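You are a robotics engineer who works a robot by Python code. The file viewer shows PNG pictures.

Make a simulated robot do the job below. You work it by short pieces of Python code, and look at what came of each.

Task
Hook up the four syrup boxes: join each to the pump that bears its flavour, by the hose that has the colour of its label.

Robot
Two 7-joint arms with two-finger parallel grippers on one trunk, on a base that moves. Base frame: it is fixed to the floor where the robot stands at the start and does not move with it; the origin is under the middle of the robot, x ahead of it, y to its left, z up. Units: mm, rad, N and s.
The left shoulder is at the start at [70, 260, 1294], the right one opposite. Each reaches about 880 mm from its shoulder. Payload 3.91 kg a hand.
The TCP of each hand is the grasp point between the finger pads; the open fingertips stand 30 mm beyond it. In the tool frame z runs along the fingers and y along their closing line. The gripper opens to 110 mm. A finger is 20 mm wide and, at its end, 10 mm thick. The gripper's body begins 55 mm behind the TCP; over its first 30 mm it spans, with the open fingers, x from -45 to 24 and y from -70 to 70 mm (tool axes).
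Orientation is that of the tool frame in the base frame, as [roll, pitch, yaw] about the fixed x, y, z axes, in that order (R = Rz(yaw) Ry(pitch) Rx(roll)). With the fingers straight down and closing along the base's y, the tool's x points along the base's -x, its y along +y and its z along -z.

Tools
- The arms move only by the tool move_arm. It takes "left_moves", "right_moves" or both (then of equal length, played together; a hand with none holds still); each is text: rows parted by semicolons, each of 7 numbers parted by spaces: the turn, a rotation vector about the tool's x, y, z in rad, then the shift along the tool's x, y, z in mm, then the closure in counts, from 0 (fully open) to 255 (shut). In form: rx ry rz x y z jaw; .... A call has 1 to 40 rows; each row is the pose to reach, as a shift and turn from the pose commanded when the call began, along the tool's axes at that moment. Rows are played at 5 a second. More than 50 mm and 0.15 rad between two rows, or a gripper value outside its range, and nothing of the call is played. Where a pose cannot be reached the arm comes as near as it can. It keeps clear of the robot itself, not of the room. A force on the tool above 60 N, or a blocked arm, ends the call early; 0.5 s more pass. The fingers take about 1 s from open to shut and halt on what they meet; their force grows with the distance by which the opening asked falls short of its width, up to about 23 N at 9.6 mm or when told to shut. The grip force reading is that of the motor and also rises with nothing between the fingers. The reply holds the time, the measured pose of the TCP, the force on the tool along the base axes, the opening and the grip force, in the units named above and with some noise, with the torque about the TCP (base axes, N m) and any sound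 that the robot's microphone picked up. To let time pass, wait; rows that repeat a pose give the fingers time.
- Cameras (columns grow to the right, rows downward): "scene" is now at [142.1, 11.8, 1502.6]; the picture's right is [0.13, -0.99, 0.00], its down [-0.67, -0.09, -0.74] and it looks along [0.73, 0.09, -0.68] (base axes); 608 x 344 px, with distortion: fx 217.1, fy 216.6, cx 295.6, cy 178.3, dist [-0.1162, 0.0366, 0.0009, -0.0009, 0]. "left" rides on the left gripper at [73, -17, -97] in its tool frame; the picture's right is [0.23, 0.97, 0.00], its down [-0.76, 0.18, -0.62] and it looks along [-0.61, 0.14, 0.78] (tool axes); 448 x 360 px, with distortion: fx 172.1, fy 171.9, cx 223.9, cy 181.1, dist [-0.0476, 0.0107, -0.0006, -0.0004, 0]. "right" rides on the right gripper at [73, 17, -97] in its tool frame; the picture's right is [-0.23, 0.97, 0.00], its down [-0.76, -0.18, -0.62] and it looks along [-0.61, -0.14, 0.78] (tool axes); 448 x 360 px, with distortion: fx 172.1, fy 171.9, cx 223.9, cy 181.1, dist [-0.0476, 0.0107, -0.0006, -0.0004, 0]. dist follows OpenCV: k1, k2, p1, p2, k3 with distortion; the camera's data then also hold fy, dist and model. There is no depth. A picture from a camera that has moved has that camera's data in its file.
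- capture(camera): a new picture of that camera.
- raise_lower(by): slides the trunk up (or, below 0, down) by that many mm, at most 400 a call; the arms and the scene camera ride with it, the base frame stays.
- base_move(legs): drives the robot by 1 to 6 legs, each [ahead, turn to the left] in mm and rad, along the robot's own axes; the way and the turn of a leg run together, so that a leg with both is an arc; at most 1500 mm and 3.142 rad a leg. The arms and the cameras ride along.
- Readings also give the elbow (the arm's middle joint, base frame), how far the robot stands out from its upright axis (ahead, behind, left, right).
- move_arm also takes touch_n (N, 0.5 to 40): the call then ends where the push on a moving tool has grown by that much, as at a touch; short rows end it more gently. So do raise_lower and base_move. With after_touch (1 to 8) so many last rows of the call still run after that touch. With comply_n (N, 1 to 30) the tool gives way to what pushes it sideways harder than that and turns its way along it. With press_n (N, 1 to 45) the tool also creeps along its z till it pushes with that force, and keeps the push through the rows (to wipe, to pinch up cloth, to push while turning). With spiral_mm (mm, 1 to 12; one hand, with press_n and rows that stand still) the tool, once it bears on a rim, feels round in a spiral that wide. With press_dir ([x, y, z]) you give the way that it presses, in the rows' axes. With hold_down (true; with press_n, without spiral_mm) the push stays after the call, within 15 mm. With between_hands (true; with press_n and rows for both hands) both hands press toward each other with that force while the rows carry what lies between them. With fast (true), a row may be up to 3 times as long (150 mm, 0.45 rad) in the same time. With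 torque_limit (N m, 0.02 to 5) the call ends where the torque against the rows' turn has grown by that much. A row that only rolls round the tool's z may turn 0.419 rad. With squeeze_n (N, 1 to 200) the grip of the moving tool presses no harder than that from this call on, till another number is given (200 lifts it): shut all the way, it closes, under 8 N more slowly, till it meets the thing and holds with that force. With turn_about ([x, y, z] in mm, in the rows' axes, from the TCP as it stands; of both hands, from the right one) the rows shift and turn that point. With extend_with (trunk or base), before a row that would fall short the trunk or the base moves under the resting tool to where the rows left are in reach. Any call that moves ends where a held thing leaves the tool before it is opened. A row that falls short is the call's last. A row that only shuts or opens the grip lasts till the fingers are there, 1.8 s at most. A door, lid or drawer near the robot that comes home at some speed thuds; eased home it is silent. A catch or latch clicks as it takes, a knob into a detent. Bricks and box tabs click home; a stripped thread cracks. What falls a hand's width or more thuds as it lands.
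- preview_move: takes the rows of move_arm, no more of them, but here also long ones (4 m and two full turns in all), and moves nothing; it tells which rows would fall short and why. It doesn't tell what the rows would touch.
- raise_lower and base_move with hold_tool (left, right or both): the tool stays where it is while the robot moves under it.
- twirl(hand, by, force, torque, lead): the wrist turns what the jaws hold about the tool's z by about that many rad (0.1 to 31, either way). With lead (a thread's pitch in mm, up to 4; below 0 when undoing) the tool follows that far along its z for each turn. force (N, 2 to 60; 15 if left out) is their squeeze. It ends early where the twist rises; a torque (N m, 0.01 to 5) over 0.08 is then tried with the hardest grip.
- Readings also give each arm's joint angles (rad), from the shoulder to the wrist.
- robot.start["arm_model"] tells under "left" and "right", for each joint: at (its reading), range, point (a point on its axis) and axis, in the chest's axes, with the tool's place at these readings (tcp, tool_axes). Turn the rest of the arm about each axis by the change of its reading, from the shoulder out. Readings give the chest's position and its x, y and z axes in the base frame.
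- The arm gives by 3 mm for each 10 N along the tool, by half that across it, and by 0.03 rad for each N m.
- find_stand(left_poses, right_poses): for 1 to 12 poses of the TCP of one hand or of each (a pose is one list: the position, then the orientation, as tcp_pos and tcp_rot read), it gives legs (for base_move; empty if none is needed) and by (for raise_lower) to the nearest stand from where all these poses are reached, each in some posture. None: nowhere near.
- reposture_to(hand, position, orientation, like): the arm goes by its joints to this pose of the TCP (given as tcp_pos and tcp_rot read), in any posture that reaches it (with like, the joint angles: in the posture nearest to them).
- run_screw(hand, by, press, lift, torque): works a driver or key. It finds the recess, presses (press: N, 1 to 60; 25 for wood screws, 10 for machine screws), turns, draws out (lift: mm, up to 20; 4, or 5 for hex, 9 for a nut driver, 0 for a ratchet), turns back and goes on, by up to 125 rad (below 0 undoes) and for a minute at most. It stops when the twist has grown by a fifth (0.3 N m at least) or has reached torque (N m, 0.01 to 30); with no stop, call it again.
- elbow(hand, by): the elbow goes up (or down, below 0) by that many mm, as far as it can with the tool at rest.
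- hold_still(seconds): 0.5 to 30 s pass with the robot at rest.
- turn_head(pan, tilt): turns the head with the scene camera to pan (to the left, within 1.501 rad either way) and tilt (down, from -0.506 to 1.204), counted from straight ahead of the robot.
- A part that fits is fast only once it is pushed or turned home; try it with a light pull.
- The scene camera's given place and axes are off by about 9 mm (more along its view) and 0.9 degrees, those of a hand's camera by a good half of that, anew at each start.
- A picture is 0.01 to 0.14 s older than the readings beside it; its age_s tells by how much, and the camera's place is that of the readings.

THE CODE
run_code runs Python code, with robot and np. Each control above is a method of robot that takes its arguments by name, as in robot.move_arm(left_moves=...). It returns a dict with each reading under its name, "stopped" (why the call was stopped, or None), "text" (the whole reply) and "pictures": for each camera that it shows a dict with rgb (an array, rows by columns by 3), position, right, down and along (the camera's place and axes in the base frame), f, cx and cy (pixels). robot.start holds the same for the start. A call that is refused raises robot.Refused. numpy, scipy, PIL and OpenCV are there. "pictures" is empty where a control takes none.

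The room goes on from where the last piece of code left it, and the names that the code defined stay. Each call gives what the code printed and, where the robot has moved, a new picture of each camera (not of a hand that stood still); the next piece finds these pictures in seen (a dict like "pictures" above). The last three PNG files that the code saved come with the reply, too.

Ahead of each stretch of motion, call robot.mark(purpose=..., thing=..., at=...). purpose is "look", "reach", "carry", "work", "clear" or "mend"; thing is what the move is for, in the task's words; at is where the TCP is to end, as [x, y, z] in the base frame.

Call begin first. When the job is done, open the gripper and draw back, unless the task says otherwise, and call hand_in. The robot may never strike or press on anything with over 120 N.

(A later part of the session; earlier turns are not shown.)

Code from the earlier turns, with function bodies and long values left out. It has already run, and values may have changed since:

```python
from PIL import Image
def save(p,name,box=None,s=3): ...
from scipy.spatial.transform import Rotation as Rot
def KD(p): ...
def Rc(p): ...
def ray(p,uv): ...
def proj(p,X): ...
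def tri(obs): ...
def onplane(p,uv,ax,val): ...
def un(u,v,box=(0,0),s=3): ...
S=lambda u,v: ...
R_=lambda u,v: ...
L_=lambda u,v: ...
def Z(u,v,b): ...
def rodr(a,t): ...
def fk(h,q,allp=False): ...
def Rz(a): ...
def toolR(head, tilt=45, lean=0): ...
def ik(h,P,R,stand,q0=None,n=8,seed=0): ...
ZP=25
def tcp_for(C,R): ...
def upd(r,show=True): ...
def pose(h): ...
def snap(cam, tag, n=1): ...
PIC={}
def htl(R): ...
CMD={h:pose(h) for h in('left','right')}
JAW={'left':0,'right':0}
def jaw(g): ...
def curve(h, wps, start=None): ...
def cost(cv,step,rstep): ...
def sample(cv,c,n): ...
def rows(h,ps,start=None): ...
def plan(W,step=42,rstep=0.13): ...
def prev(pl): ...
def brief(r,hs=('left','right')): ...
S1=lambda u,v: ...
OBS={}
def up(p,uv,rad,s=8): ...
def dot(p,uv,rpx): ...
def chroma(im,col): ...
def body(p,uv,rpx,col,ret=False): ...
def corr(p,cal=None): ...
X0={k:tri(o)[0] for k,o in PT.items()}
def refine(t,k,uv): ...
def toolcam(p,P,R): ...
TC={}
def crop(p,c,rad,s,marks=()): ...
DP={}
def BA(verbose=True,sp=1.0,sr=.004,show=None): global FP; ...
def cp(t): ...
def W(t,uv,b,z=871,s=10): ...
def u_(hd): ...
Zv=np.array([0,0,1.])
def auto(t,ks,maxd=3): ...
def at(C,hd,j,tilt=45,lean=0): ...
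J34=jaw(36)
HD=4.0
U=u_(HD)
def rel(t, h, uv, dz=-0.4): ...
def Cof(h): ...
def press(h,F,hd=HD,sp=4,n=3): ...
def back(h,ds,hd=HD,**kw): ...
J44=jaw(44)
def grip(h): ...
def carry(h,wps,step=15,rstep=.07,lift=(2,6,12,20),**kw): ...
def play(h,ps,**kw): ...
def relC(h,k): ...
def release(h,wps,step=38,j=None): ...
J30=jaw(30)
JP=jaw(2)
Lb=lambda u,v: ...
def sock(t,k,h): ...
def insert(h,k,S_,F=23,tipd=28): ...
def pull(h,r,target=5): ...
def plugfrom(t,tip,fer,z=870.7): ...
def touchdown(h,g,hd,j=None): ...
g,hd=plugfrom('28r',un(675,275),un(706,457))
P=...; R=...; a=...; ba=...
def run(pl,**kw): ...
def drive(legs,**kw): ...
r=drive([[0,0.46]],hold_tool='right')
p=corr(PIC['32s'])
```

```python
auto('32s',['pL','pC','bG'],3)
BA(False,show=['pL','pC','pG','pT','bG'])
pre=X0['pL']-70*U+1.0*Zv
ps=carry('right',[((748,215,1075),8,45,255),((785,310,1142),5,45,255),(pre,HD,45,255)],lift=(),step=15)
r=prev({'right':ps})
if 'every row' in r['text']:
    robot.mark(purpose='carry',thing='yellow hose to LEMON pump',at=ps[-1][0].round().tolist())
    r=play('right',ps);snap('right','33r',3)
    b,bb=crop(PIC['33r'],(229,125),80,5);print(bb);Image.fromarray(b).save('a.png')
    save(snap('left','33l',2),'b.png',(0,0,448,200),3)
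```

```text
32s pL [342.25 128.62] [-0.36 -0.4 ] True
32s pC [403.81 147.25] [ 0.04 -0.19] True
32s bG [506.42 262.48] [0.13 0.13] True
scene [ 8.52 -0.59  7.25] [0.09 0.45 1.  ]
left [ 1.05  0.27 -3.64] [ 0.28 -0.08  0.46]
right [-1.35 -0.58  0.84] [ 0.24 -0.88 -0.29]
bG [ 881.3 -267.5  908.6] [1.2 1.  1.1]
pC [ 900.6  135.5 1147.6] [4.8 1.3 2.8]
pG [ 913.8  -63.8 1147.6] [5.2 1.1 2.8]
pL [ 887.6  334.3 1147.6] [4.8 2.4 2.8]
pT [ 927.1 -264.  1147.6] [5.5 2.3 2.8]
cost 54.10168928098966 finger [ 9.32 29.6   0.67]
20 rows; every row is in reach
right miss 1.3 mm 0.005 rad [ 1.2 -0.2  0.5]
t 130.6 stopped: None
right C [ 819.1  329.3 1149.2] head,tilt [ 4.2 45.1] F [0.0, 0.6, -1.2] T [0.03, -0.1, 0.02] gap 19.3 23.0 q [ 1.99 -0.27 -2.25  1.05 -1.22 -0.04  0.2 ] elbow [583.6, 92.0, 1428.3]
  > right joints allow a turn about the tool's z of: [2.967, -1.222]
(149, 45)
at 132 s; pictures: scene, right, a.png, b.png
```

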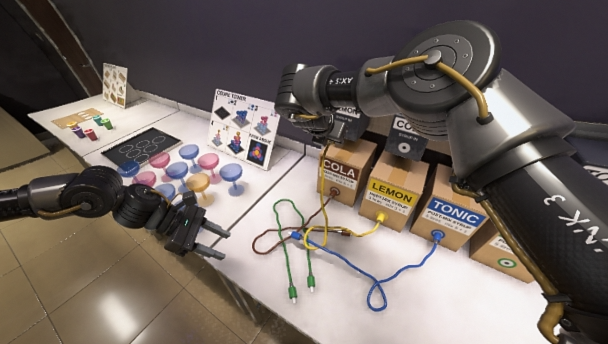

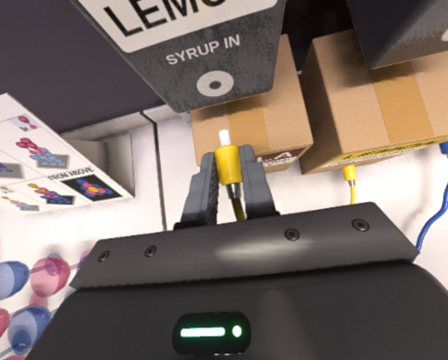

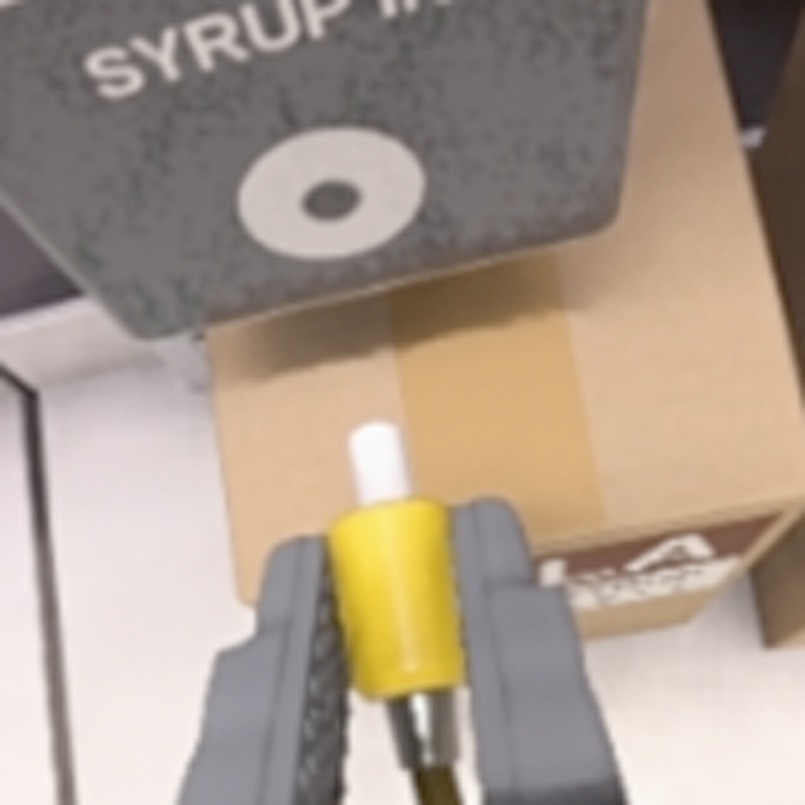

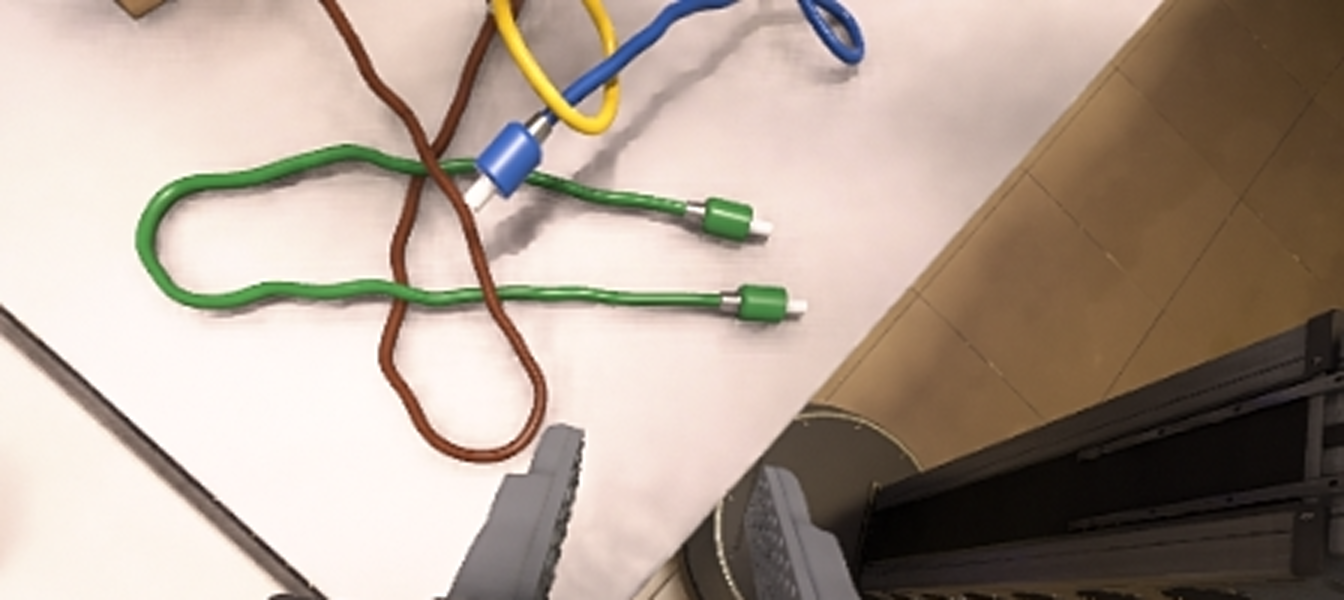

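```python
auto('33r',['pL'],8)
print(OBS.get(('33r','pL')),un(331,201,bb,5))
BA(False,show=['pL','pC','pG','pT'])
print(DP['33r'])
print('tip',rel('33r','right',un(373,424,bb,5)))
p=cp('33r')
def onface(p,uv,X): o,d=ray(p,uv);return o+d*((X-o)@U)/(d@U)
for uv in((238,208),(426,182),(345,127),(322,259),(143,340),(612,222)): print(Rz(np.radians(-HD))@(onface(p,un(*uv,bb,5),X0['pL'])-X0['pL']))
```

```text
33r pL [215.93  86.09] [-1.17 -1.43] True
[214.75  84.67] (214.8, 84.8)
scene [ 8.47 -1.02  7.16] [0.06 0.45 1.01]
left [ 1.04  0.28 -3.66] [ 0.28 -0.08  0.46]
right [-1.34 -0.57  0.83] [ 0.24 -0.88 -0.28]
pC [ 902.6  135.8 1146.6] [2.7 1.  2. ]
pG [ 915.8  -64.1 1146.6] [3.1 0.9 2. ]
pL [ 889.8  335.3 1146.6] [2.3 1.2 2. ]
pT [ 929.1 -264.8 1146.6] [3.6 1.5 2. ]
cost 54.224320463830615 finger [ 9.32 29.6   0.68]
[ 0.1   0.11  0.07 -0.    0.    0.  ]
tip [28.37  0.07 -0.4 ]
[-0.   16.19  4.41]
[  0.   -17.36  -1.74]
[-0.   -6.24 16.  ]
[ -0.     5.65 -15.92]
[  0.    49.84 -27.62]
[ -0.   -52.62 -27.2 ]
at 132 s; pictures: none, as the robot has not moved
```

```python
S_=X0['pL']+1.3*Zv
robot.mark(purpose='work',thing='yellow hose plug into LEMON pump',at=at(S_-11*U,HD,0)[0].round().tolist())
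run({'right':[at(S_-d*U,HD,255) for d in(62,50,42,39)]})
snap('right','34r',3);auto('34r',['pL'],5)
BA(False,show=['pL','pC','pG','pT'])
P,R=pose('right');print('actual C',P+R[:,2]*ZP,'cam C',(corr(PIC['34r'],np.zeros(6))['position']-R@TC['right']['position'])+R[:,2]*ZP)
b,bb=crop(PIC['34r'],(229,140),45,8);Image.fromarray(b).save('a.png')
S_=X0['pL']+1.3*Zv
run({'right':[at(S_-d*U,HD,255) for d in(35,31.5)]})
r=press('right',23);relC('right','pL')
if 'snap' in r['text']: r=pull('right',r);relC('right','pL')
snap('right','35r',2)
a,ba=crop(PIC['35r'],(229,140),45,8);Image.fromarray(np.hstack([b,a])).save('a.png')
save(snap('left','35l',3),'b.png',(0,0,448,200),3)
save(snap('scene','35s',3),'c.png',(230,150,480,344),5)
```

```text
right miss 1.8 mm 0.005 rad [-0.1 -1.6  0.7]
t 133.6 stopped: None
right C [ 850.8  331.  1148.7] head,tilt [ 4.1 45.1] F [-0.2, -0.6, -1.9] T [0.02, -0.08, 0.04] gap 19.3 23.0 q [ 1.91 -0.26 -2.18  0.86 -1.24 -0.09  0.01] elbow [594.9, 90.4, 1399.7]
  > right joints allow a turn about the tool's z of: [3.316, -3.142]
34r pL [219.   118.06] [2.13 0.29] True
scene [ 8.85 -0.99  7.23] [0.07 0.44 1.04]
left [ 1.05  0.27 -3.65] [ 0.28 -0.09  0.47]
right [-1.36 -0.56  0.84] [ 0.24 -0.88 -0.27]
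pC [ 901.6  135.3 1147.3] [2.2 0.9 1.8]
pG [ 914.4  -64.2 1147.3] [2.7 0.9 1.8]
pL [ 888.9  334.4 1147.3] [1.6 0.9 1.8]
pT [ 927.5 -264.4 1147.3] [3.2 1.4 1.8]
cost 54.89093465402035 finger [ 9.32 29.59  0.67]
actual C [ 850.76  331.04 1148.65] cam C [ 850.48  330.2  1146.95]
right miss 2.4 mm 0.005 rad [-0.2 -2.2  1. ]
t 137.6 stopped: None
right C [ 857.4  330.1 1149.6] head,tilt [ 4.1 45.1] F [-0.2, 0.5, -1.6] T [-0.01, -0.08, 0.04] gap 19.3 23.1 q [ 1.9  -0.26 -2.19  0.83 -1.23 -0.08 -0.01] elbow [597.5, 91.0, 1395.6]
  > right joints allow a turn about the tool's z of: [6.283, -3.142]
right miss 22.8 mm 0.073 rad [22.5  1.6  3.1]
t 142.7 stopped: stopped in row 3 (right hand): it sank and bears again, or is held from two sides; the commanded pose is now the measured one
right C [ 878.7  333.7 1150.4] head,tilt [ 3.6 40.9] F [-9.7, -1.0, 1.8] T [-0.05, 0.04, 0.04] gap 19.3 22.7 q [ 1.83 -0.34 -2.28  0.48 -1.21  0.13 -0.21] elbow [578.5, 115.4, 1365.8]
  > right joints allow a turn about the tool's z of: [3.665, -2.967]
  > the right tool went since the first touch: [12.7, 1.6, 1.5]
  > heard: snap
  > stopped in row 3 (right hand): it sank and bears again, or is held from two sides; the commanded pose is now the measured one
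C from socket [-10.22  -0.02   3.13]
right miss 7.1 mm 0.013 rad [ 7.1 -0.  -0.4]
t 143.7 stopped: None
right C [ 878.1  333.1 1150.2] head,tilt [ 3.5 41.6] F [4.5, 0.7, 3.3] T [0.04, -0.32, 0.09] gap 19.3 23.4 q [ 1.85 -0.32 -2.25  0.56 -1.21  0.08 -0.18] elbow [584.7, 106.9, 1375.1]
  > right joints allow a turn about the tool's z of: [3.665, -2.967]
pull 4.5
C from socket [-10.92  -0.57   2.94]
at 144 s; pictures: scene, right, a.png, b.png, c.png
```

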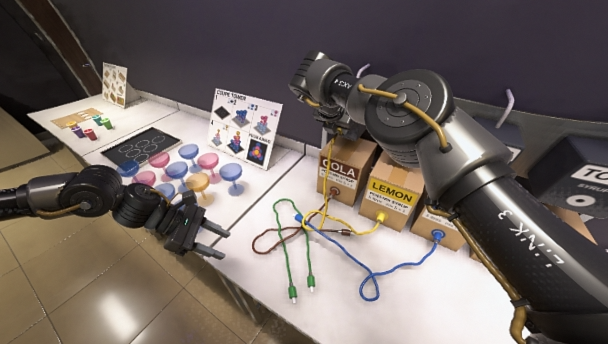

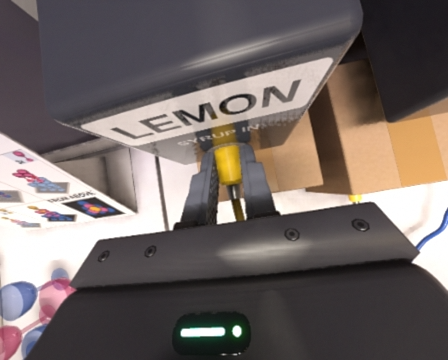

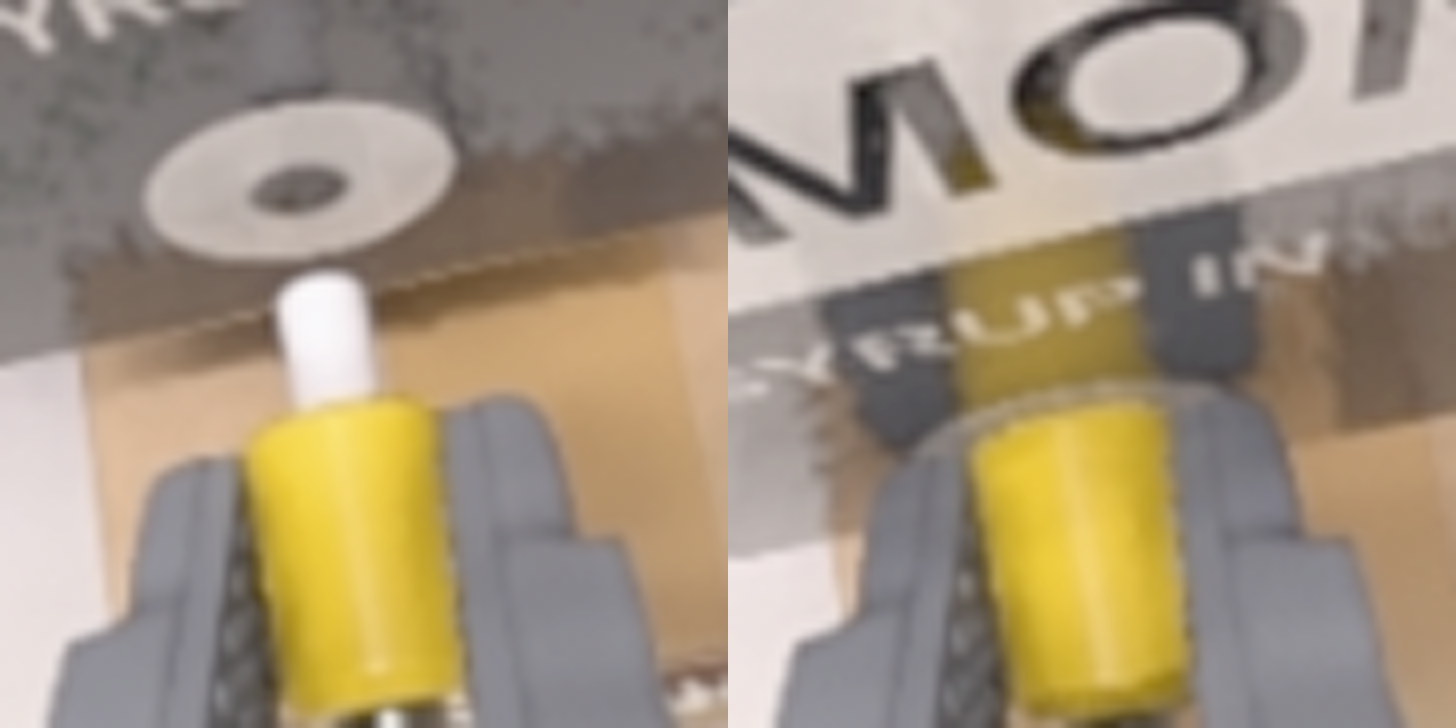

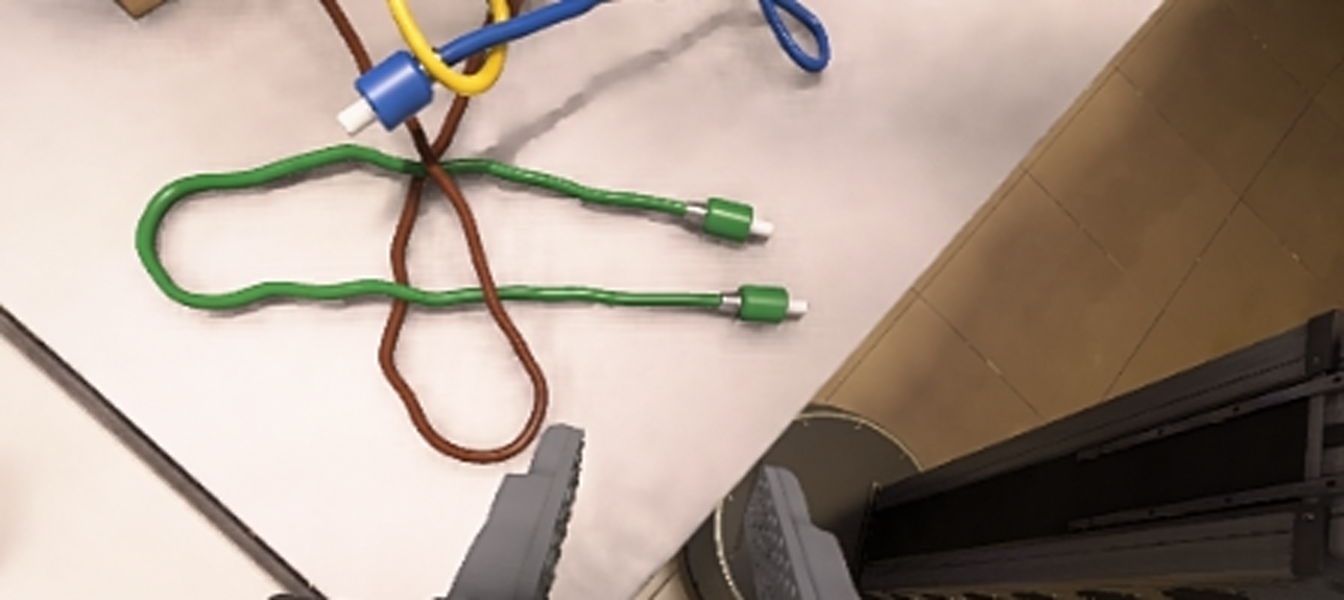

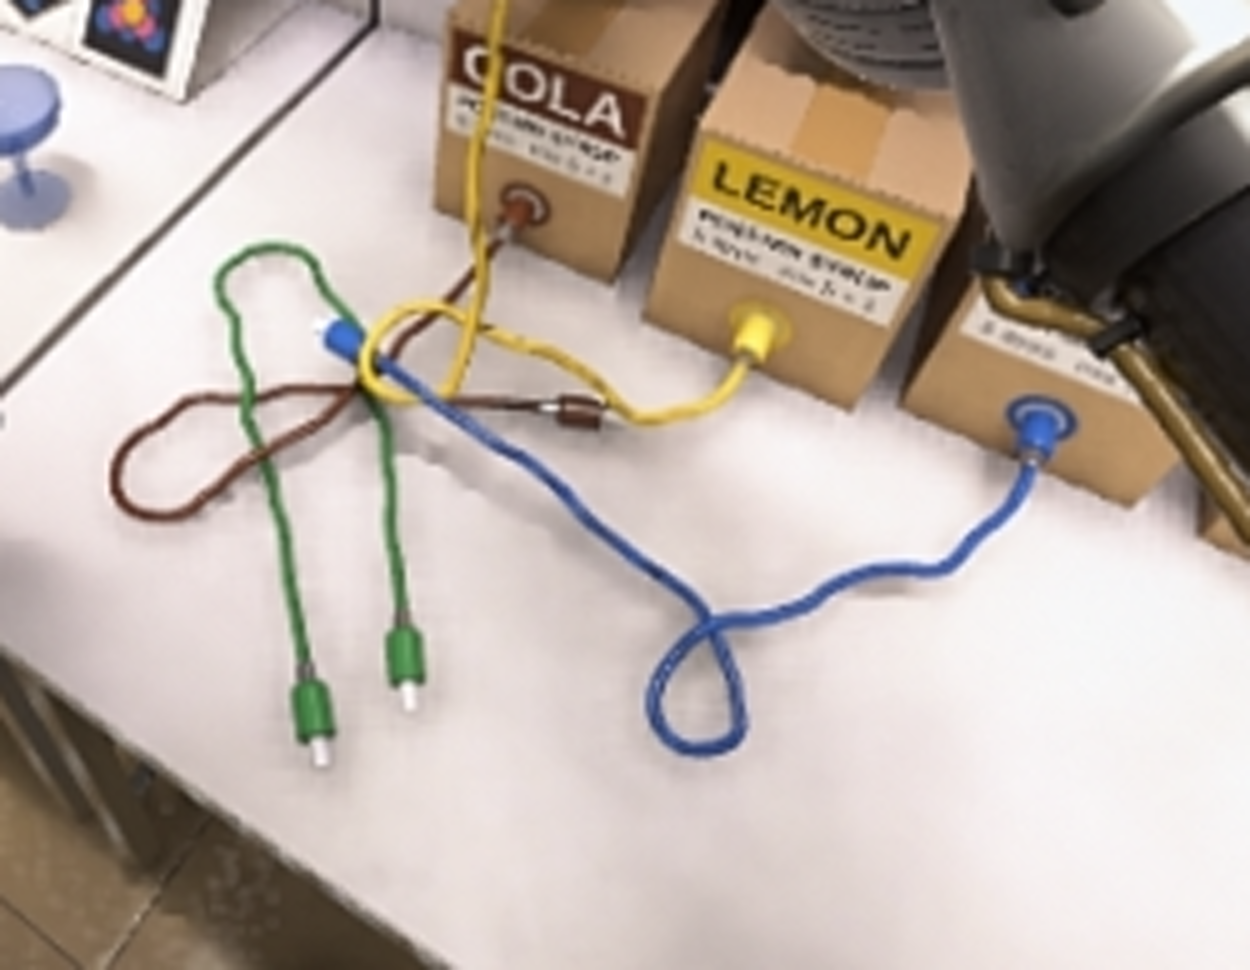

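```python
ps_=corr(PIC['35s']);pl_=corr(PIC['35l'])
Ss=lambda u,v:un(u,v,(230,150),5)
print('plug',tri([(ps_,Ss(343,340)),(pl_,un(393,88))]))
print('tip',tri([(ps_,Ss(316,322)),(pl_,un(345,122))]))
def match(pa,uva,pb,poly):
    # point of curve poly (in picture b) on the ray of uva (picture a)
    poly=np.array(poly,float);pts_=np.vstack([np.linspace(a,b,15) for a,b in zip(poly[:-1],poly[1:])])
    best=min((np.linalg.norm(np.ravel(tri([(pa,uva),(pb,q)])[1])),i) for i,q in enumerate(pts_))
    return tri([(pa,uva),(pb,pts_[best[1]])])[0].round(),round(best[0],1)
blue_s=[Ss(*q) for q in((365,355),(420,395),(490,443),(525,460),(575,505),(640,560),(690,595),(712,625))]
for uv in((445,55),(495,33),(545,18),(595,2)): print('blue',match(pl_,un(*uv),ps_,blue_s))
yel_s=[Ss(*q) for q in((480,260),(470,340),(455,385),(420,400),(385,392),(367,360),(385,320),(420,303),(460,312),(500,340),(570,365))]
for uv in((397,5),(412,40),(440,72),(470,88),(493,70),(499,5)): print('yel',uv,match(pl_,un(*uv),ps_,yel_s))
print([onplane(ps_,Ss(*q),2,866).round().tolist() for q in((640,560),(712,625),(700,752),(800,605),(945,568))])
a,ba=crop(PIC['35l'],(150,20),45,9);b,bb=crop(PIC['35s'],(315,222),45,9);Image.fromarray(np.hstack([a,b])).save('a.png')
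```

```text
plug (array([641.33, 333.35, 935.99]), [array([-0. ,  0.2]), array([-0.4, -0.3])])
tip (array([647.55, 359.8 , 928.56]), [array([-0. ,  0.2]), array([-0.4, -0.3])])
blue (array([637., 304., 940.]), np.float64(0.0))
blue (array([634., 276., 939.]), np.float64(0.0))
blue (array([637., 242., 929.]), np.float64(0.0))
blue (array([646., 197., 912.]), np.float64(0.0))
yel (397, 5) (array([742., 268., 879.]), np.float64(0.2))
yel (412, 40) (array([648., 313., 943.]), np.float64(0.2))
yel (440, 72) (array([637., 309., 934.]), np.float64(0.2))
yel (470, 88) (array([634., 296., 921.]), np.float64(0.0))
yel (493, 70) (array([644., 275., 914.]), np.float64(1.0))
yel (499, 5) (array([650., 260., 934.]), np.float64(0.2))
[[653.0, 115.0, 866.0], [640.0, 61.0, 866.0], [568.0, 38.0, 866.0], [682.0, 21.0, 866.0], [757.0, -48.0, 866.0]]
at 144 s; pictures: a.png
```

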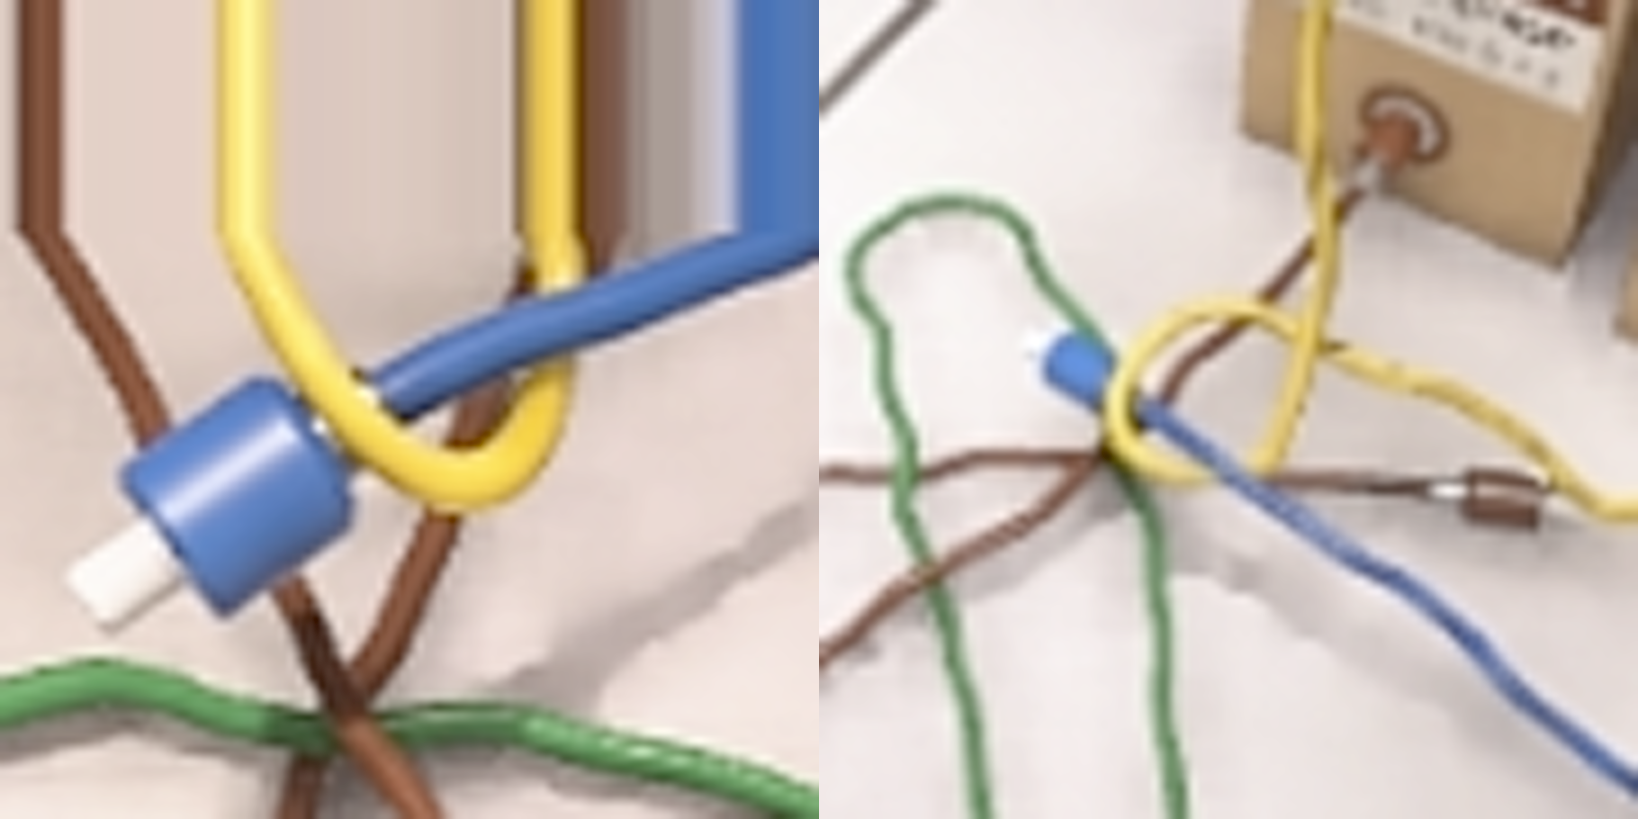

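```python
CMD['right']=(CMD['right'][0]-2.4*U,CMD['right'][1])
ps=release('right',[((765,250,1190),22,45,J44),((675,185,1070),66,45,J44),((643,203,962),95,45,J44)],step=38)
r=prev({'right':ps})
if 'every row' in r['text']:
    robot.mark(purpose='mend',thing='blue hose, plug caught in the yellow loop',at=ps[-1][0].round().tolist())
    r=play('right',ps)
    save(snap('right','36r',3),'a.png',None,3)
    save(snap('left','36l',3),'b.png',(60,0,360,130),5)
    save(snap('scene','36s',3),'c.png',(230,80,480,344),4)
```

```text
18 rows; every row is in reach
right miss 5.6 mm 0.018 rad [-5.5 -1.   0.3]
t 148.5 stopped: None
right C [637.1 202.  962.3] head,tilt [95.2 45. ] F [1.0, 0.4, -0.1] T [-0.01, 0.01, 0.01] gap 44.6 0.0 q [ 1.48  0.66 -1.96  2.02 -0.38 -0.3  -1.61] elbow [732.7, -210.7, 1256.0]
  > right joints allow a turn about the tool's z of: [4.712, -1.396]
at 149 s; pictures: scene, right, a.png, b.png, c.png
```

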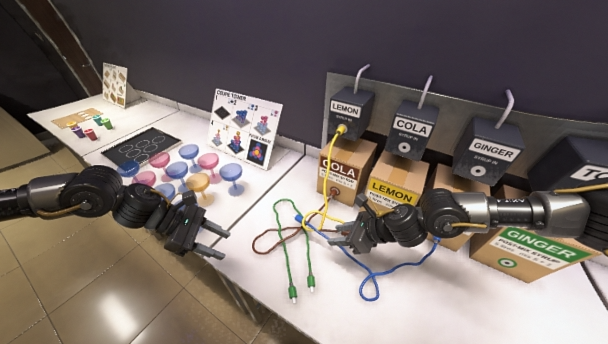

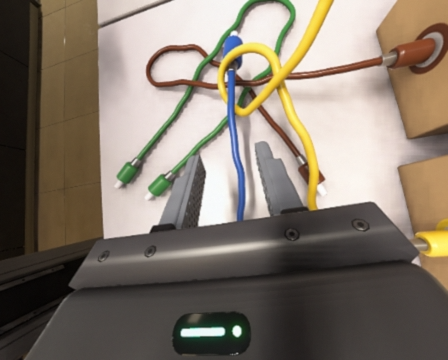

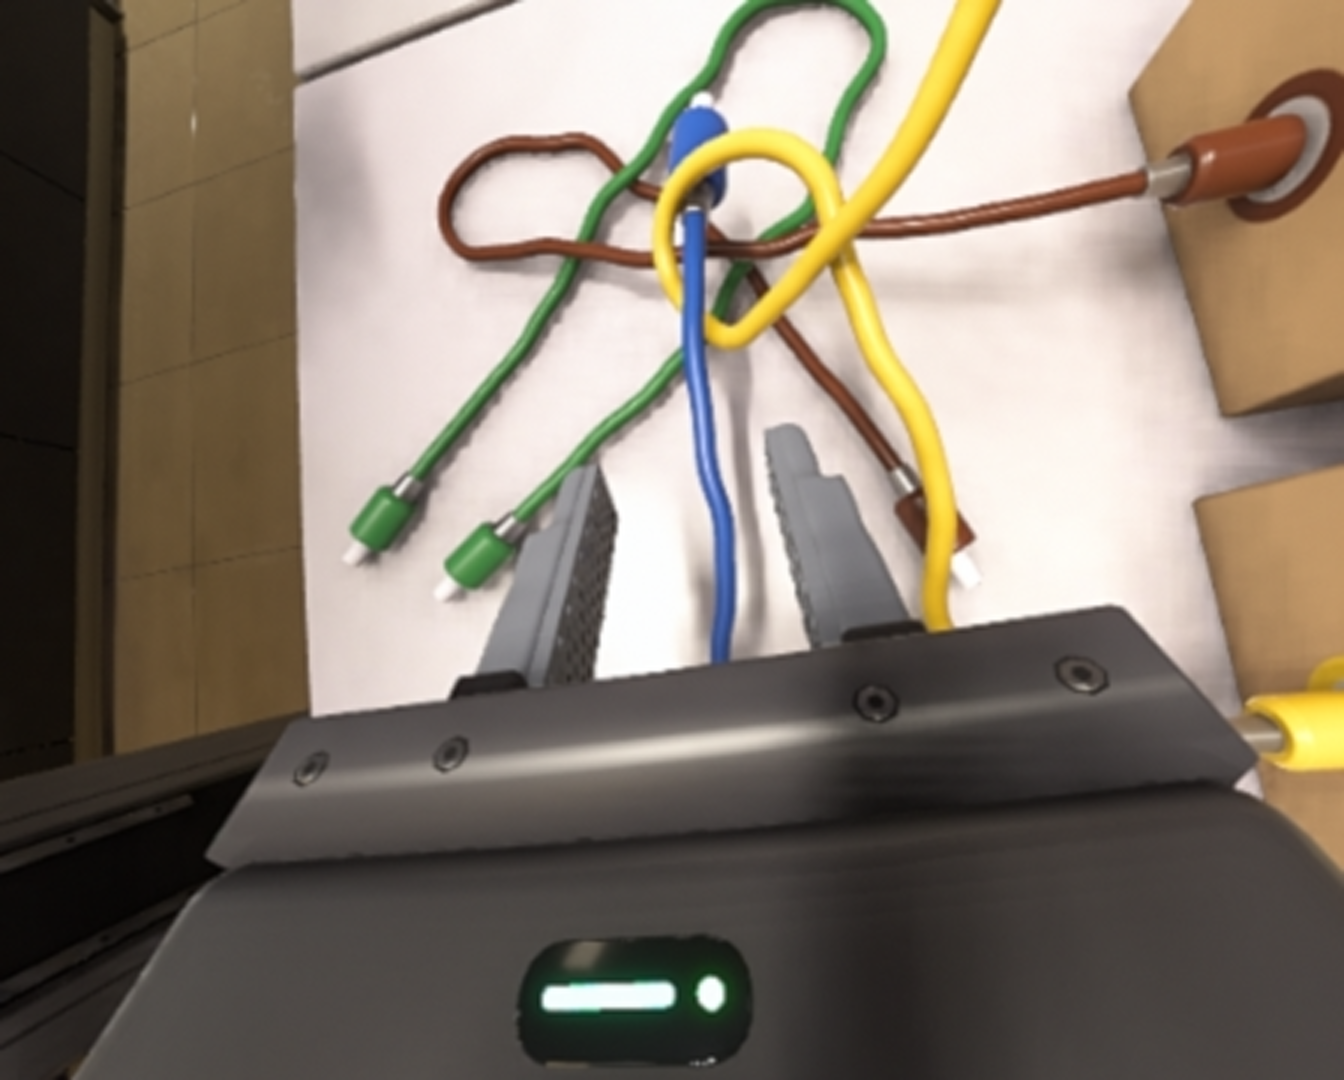

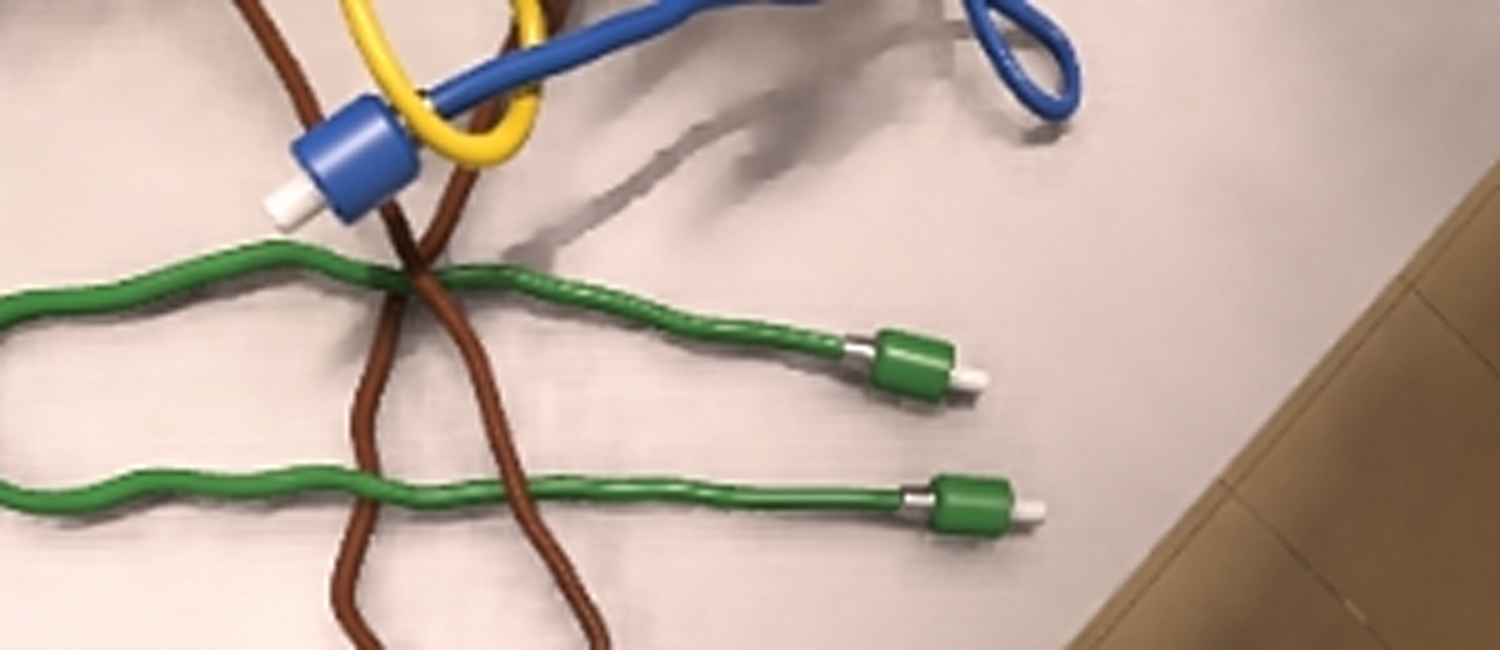

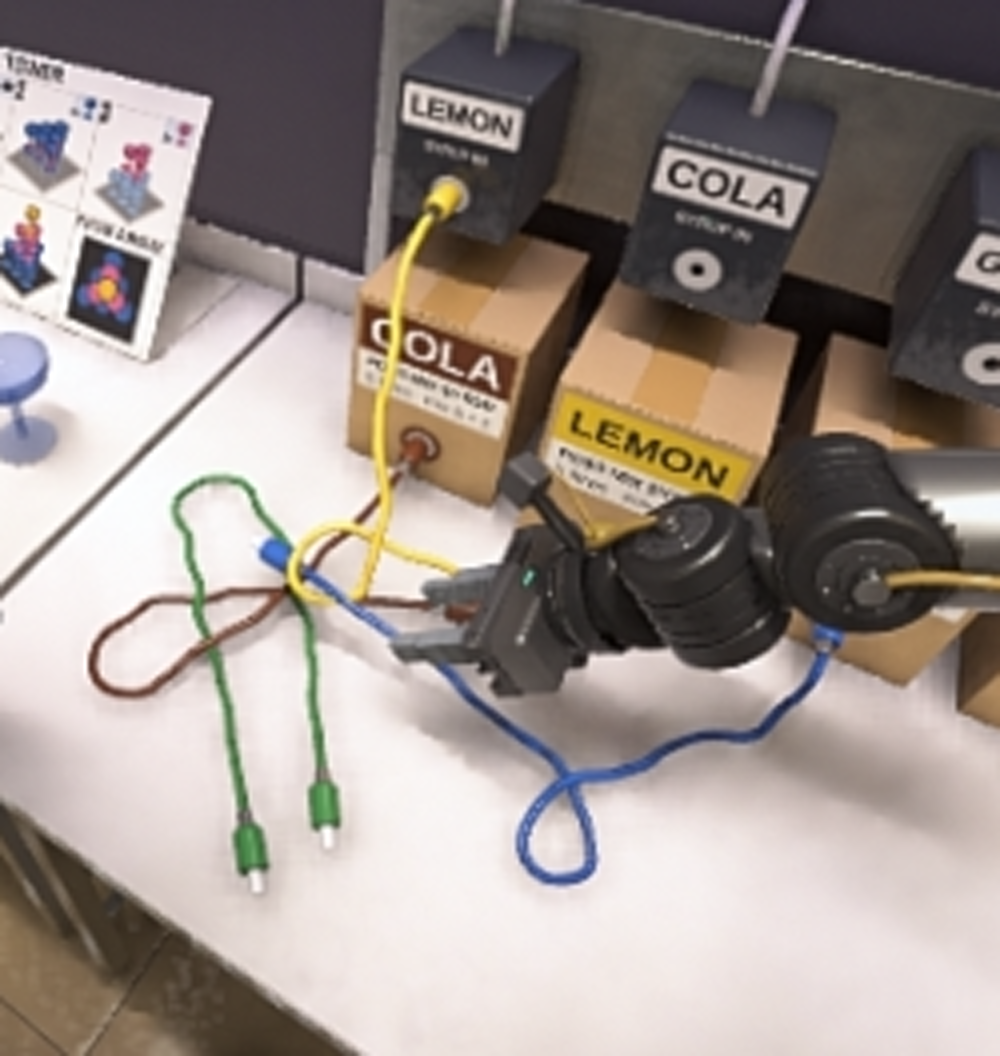

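```python
pr=corr(PIC['36r']);ps_=corr(PIC['35s']);pl_=corr(PIC['36l'])
ring_s=[Ss(*q) for q in((480,260),(470,340),(455,385),(440,397),(420,400),(385,392),(367,360),(385,320),(420,303),(460,312),(500,340),(570,365),(630,415))]
for uv,sl in(((880,185),slice(0,3)),((790,295),slice(0,4)),((728,340),slice(2,6)),((675,295),slice(3,7)),((662,230),slice(4,8)),((695,162),slice(5,9)),((755,142),slice(6,10)),((820,180),slice(7,11)),((860,300),slice(9,13)),((925,440),slice(10,13))):
    print('ring',uv,match(pr,un(*uv),ps_,ring_s[sl]))
bl_l=[un(*q,(60,0),5) for q in((425,103),(500,72),(590,42),(660,15),(700,0))]
for uv in((695,210),(693,290),(695,360),(705,440),(715,490)): print('blue',uv,match(pr,un(*uv),pl_,bl_l),match(pr,un(*uv),ps_,blue_s))
```

```text
ring (880, 185) (array([695., 270., 975.]), np.float64(0.4))
ring (790, 295) (array([673., 260., 949.]), np.float64(0.3))
ring (728, 340) (array([651., 265., 919.]), np.float64(0.1))
ring (675, 295) (array([634., 280., 927.]), np.float64(0.2))
ring (662, 230) (array([632., 301., 934.]), np.float64(0.4))
ring (695, 162) (array([647., 311., 950.]), np.float64(0.0))
ring (755, 142) (array([665., 280., 985.]), np.float64(0.0))
ring (820, 180) (array([693., 332., 907.]), np.float64(0.1))
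ring (860, 300) (array([692., 254., 950.]), np.float64(0.4))
ring (925, 440) (array([710., 215., 932.]), np.float64(0.4))
blue (695, 210) (array([644., 307., 934.]), np.float64(1.2)) (array([644., 312., 929.]), np.float64(0.1))
blue (693, 290) (array([641., 279., 931.]), np.float64(0.4)) (array([641., 282., 927.]), np.float64(0.7))
blue (695, 360) (array([640., 255., 927.]), np.float64(0.1)) (array([639., 254., 927.]), np.float64(0.5))
blue (705, 440) (array([640., 227., 922.]), np.float64(0.0)) (array([640., 228., 921.]), np.float64(0.8))
blue (715, 490) (array([642., 209., 918.]), np.float64(0.0)) (array([642., 210., 918.]), np.float64(0.4))
at 149 s; pictures: none, as the robot has not moved
```

```python
CMD['right']=(CMD['right'][0]-[2.5,0,0],CMD['right'][1])
pl=plan({'right':[((640,232,919),92,45,J30)]},step=18);P,R,_=pl['right'][-1]
robot.mark(purpose='mend',thing='blue hose, plug caught in the yellow loop',at=at((660,160,1010),90,0,10)[0].round().tolist())
r=run({'right':pl['right']+[(P,R,JP)]*2})
if 4<r['right_finger_gap']<10:
    pl=plan({'right':[((659,232,962),90,12,JP),((660,160,1010),90,12,JP)]},step=12,rstep=.09)
    if 'every row' in prev(pl)['text']: r=run(pl)
save(snap('right','37r',2),'a.png',None,3)
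save(snap('scene','37s',2),'c.png',(230,120,480,344),4)
```

```text
right miss 3.6 mm 0.021 rad [-3.2  1.2  1.2]
t 151.2 stopped: None
right C [636.4 233.1 920.2] head,tilt [92.  44.9] F [0.5, -0.4, 0.6] T [-0.05, 0.02, 0.01] gap 7.5 13.3 q [ 1.38  0.56 -1.96  1.91 -0.32 -0.36 -1.62] elbow [728.1, -176.1, 1220.4]
  > right joints allow a turn about the tool's z of: [4.887, -1.571]
16 rows; every row is in reach
right miss 1.9 mm 0.015 rad [-1.  -0.3  1.6]
t 154.8 stopped: None
right C [ 658.6  159.7 1011.6] head,tilt [90.1 11.9] F [-0.9, -0.2, 0.0] T [0.06, 0.01, 0.04] gap 7.5 13.2 q [ 1.83  0.4  -1.97  1.93 -1.01  0.04 -1.09] elbow [721.8, -114.7, 1375.6]
  > right joints allow a turn about the tool's z of: [4.189, -1.92]
at 155 s; pictures: scene, right, a.png, c.png
```

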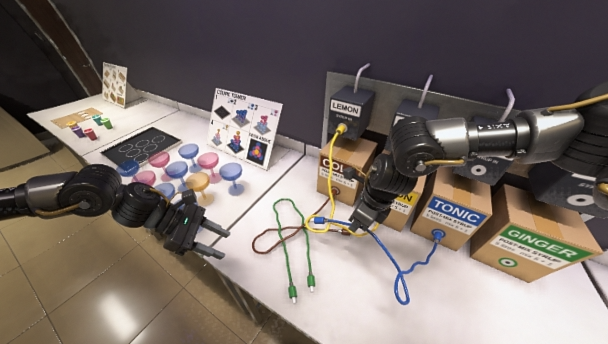

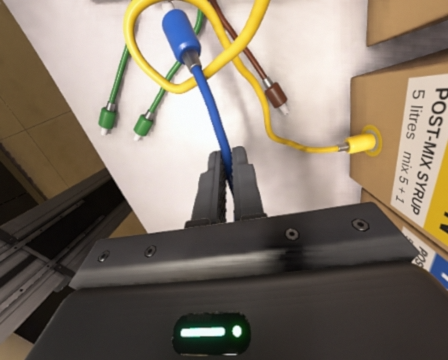

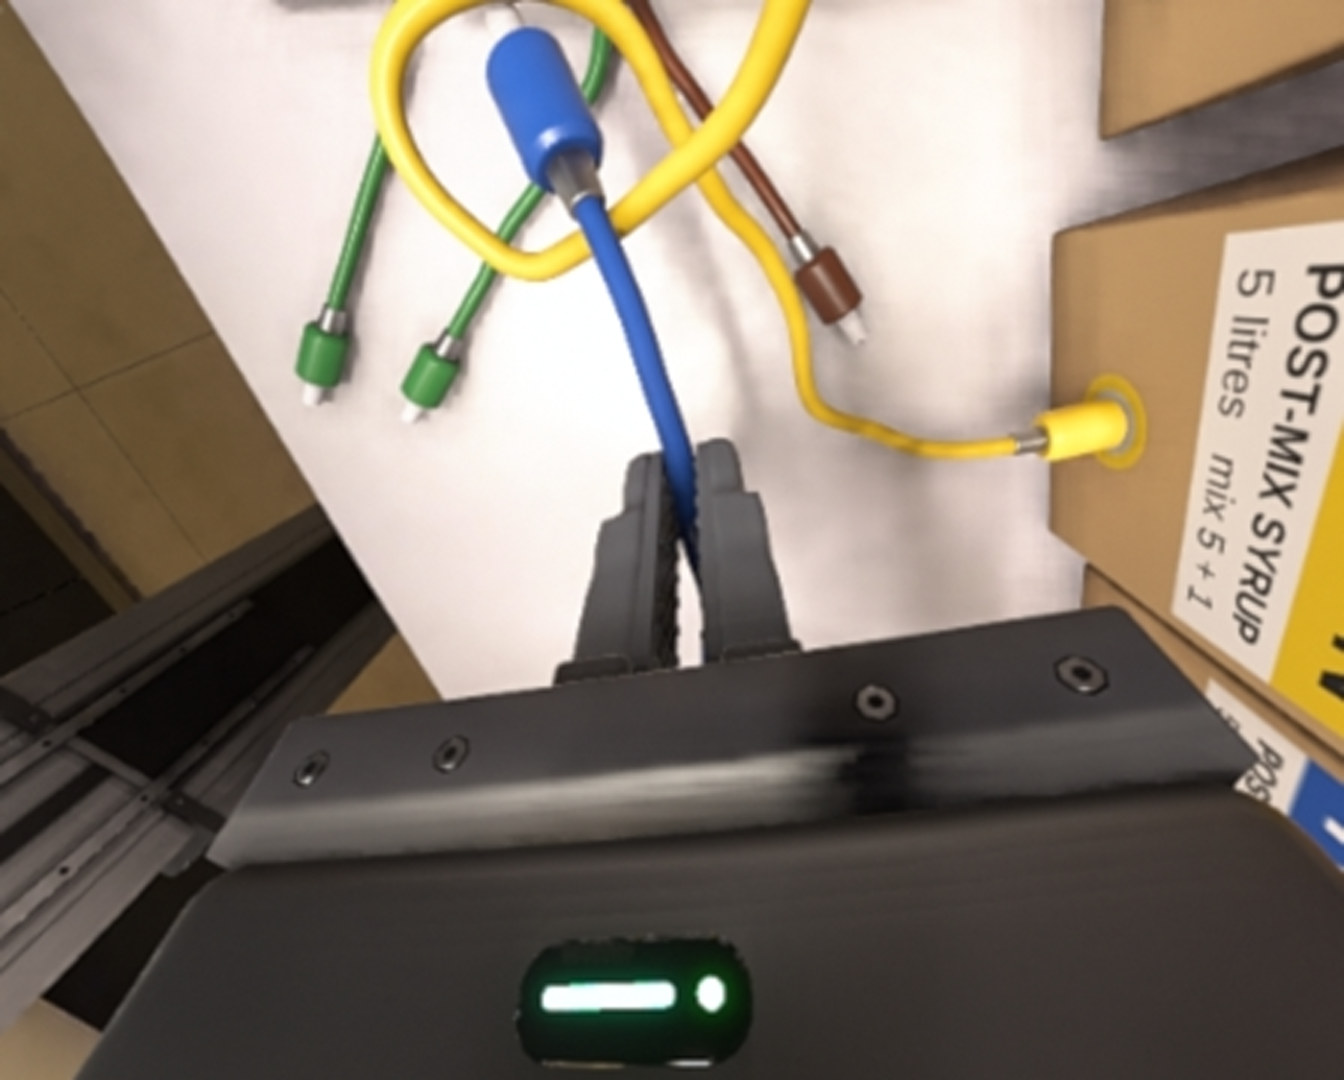

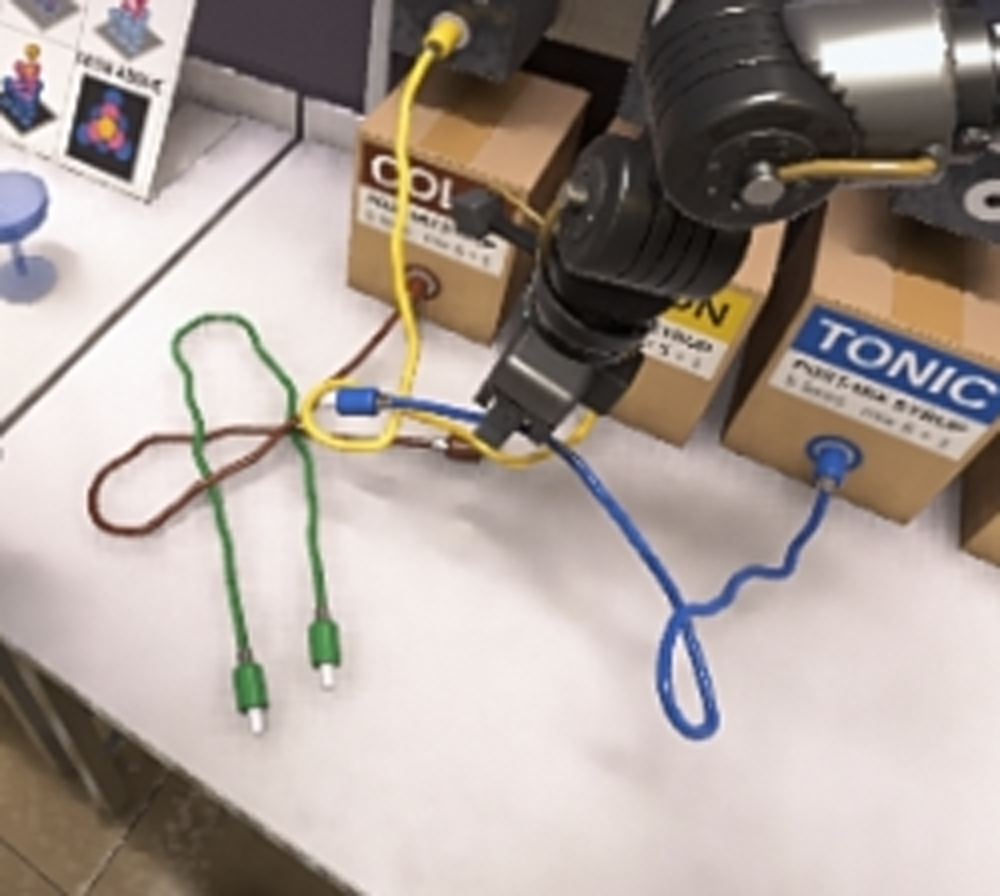

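```python
pl=plan({'right':[((655,95,1045),90,20,JP),((620,-60,990),93,30,JP),((585,-160,905),98,36,JP),((582,-172,878),99,38,JP)]},step=20,rstep=.09)
r=prev(pl)
if 'every row' in r['text']:
    robot.mark(purpose='mend',thing='blue hose: lay its free end down',at=pl['right'][-1][0].round().tolist())
    r=run(pl)
save(snap('right','38r',2),'a.png',None,2.5)
```

```text
23 rows; every row is in reach
right miss 5.7 mm 0.014 rad [-2.3  0.4  5.2]
t 160.1 stopped: None
right C [ 579.4 -171.7  883.1] head,tilt [99.  37.8] F [0.2, 0.6, -0.2] T [-0.01, 0.0, 0.07] gap 7.6 14.2 q [ 1.37  1.6  -2.26  2.22 -0.35  0.02 -2.46] elbow [551.0, -508.8, 1274.9]
  > right joints allow a turn about the tool's z of: [5.411, -0.524]
at 160 s; pictures: scene, right, a.png
```

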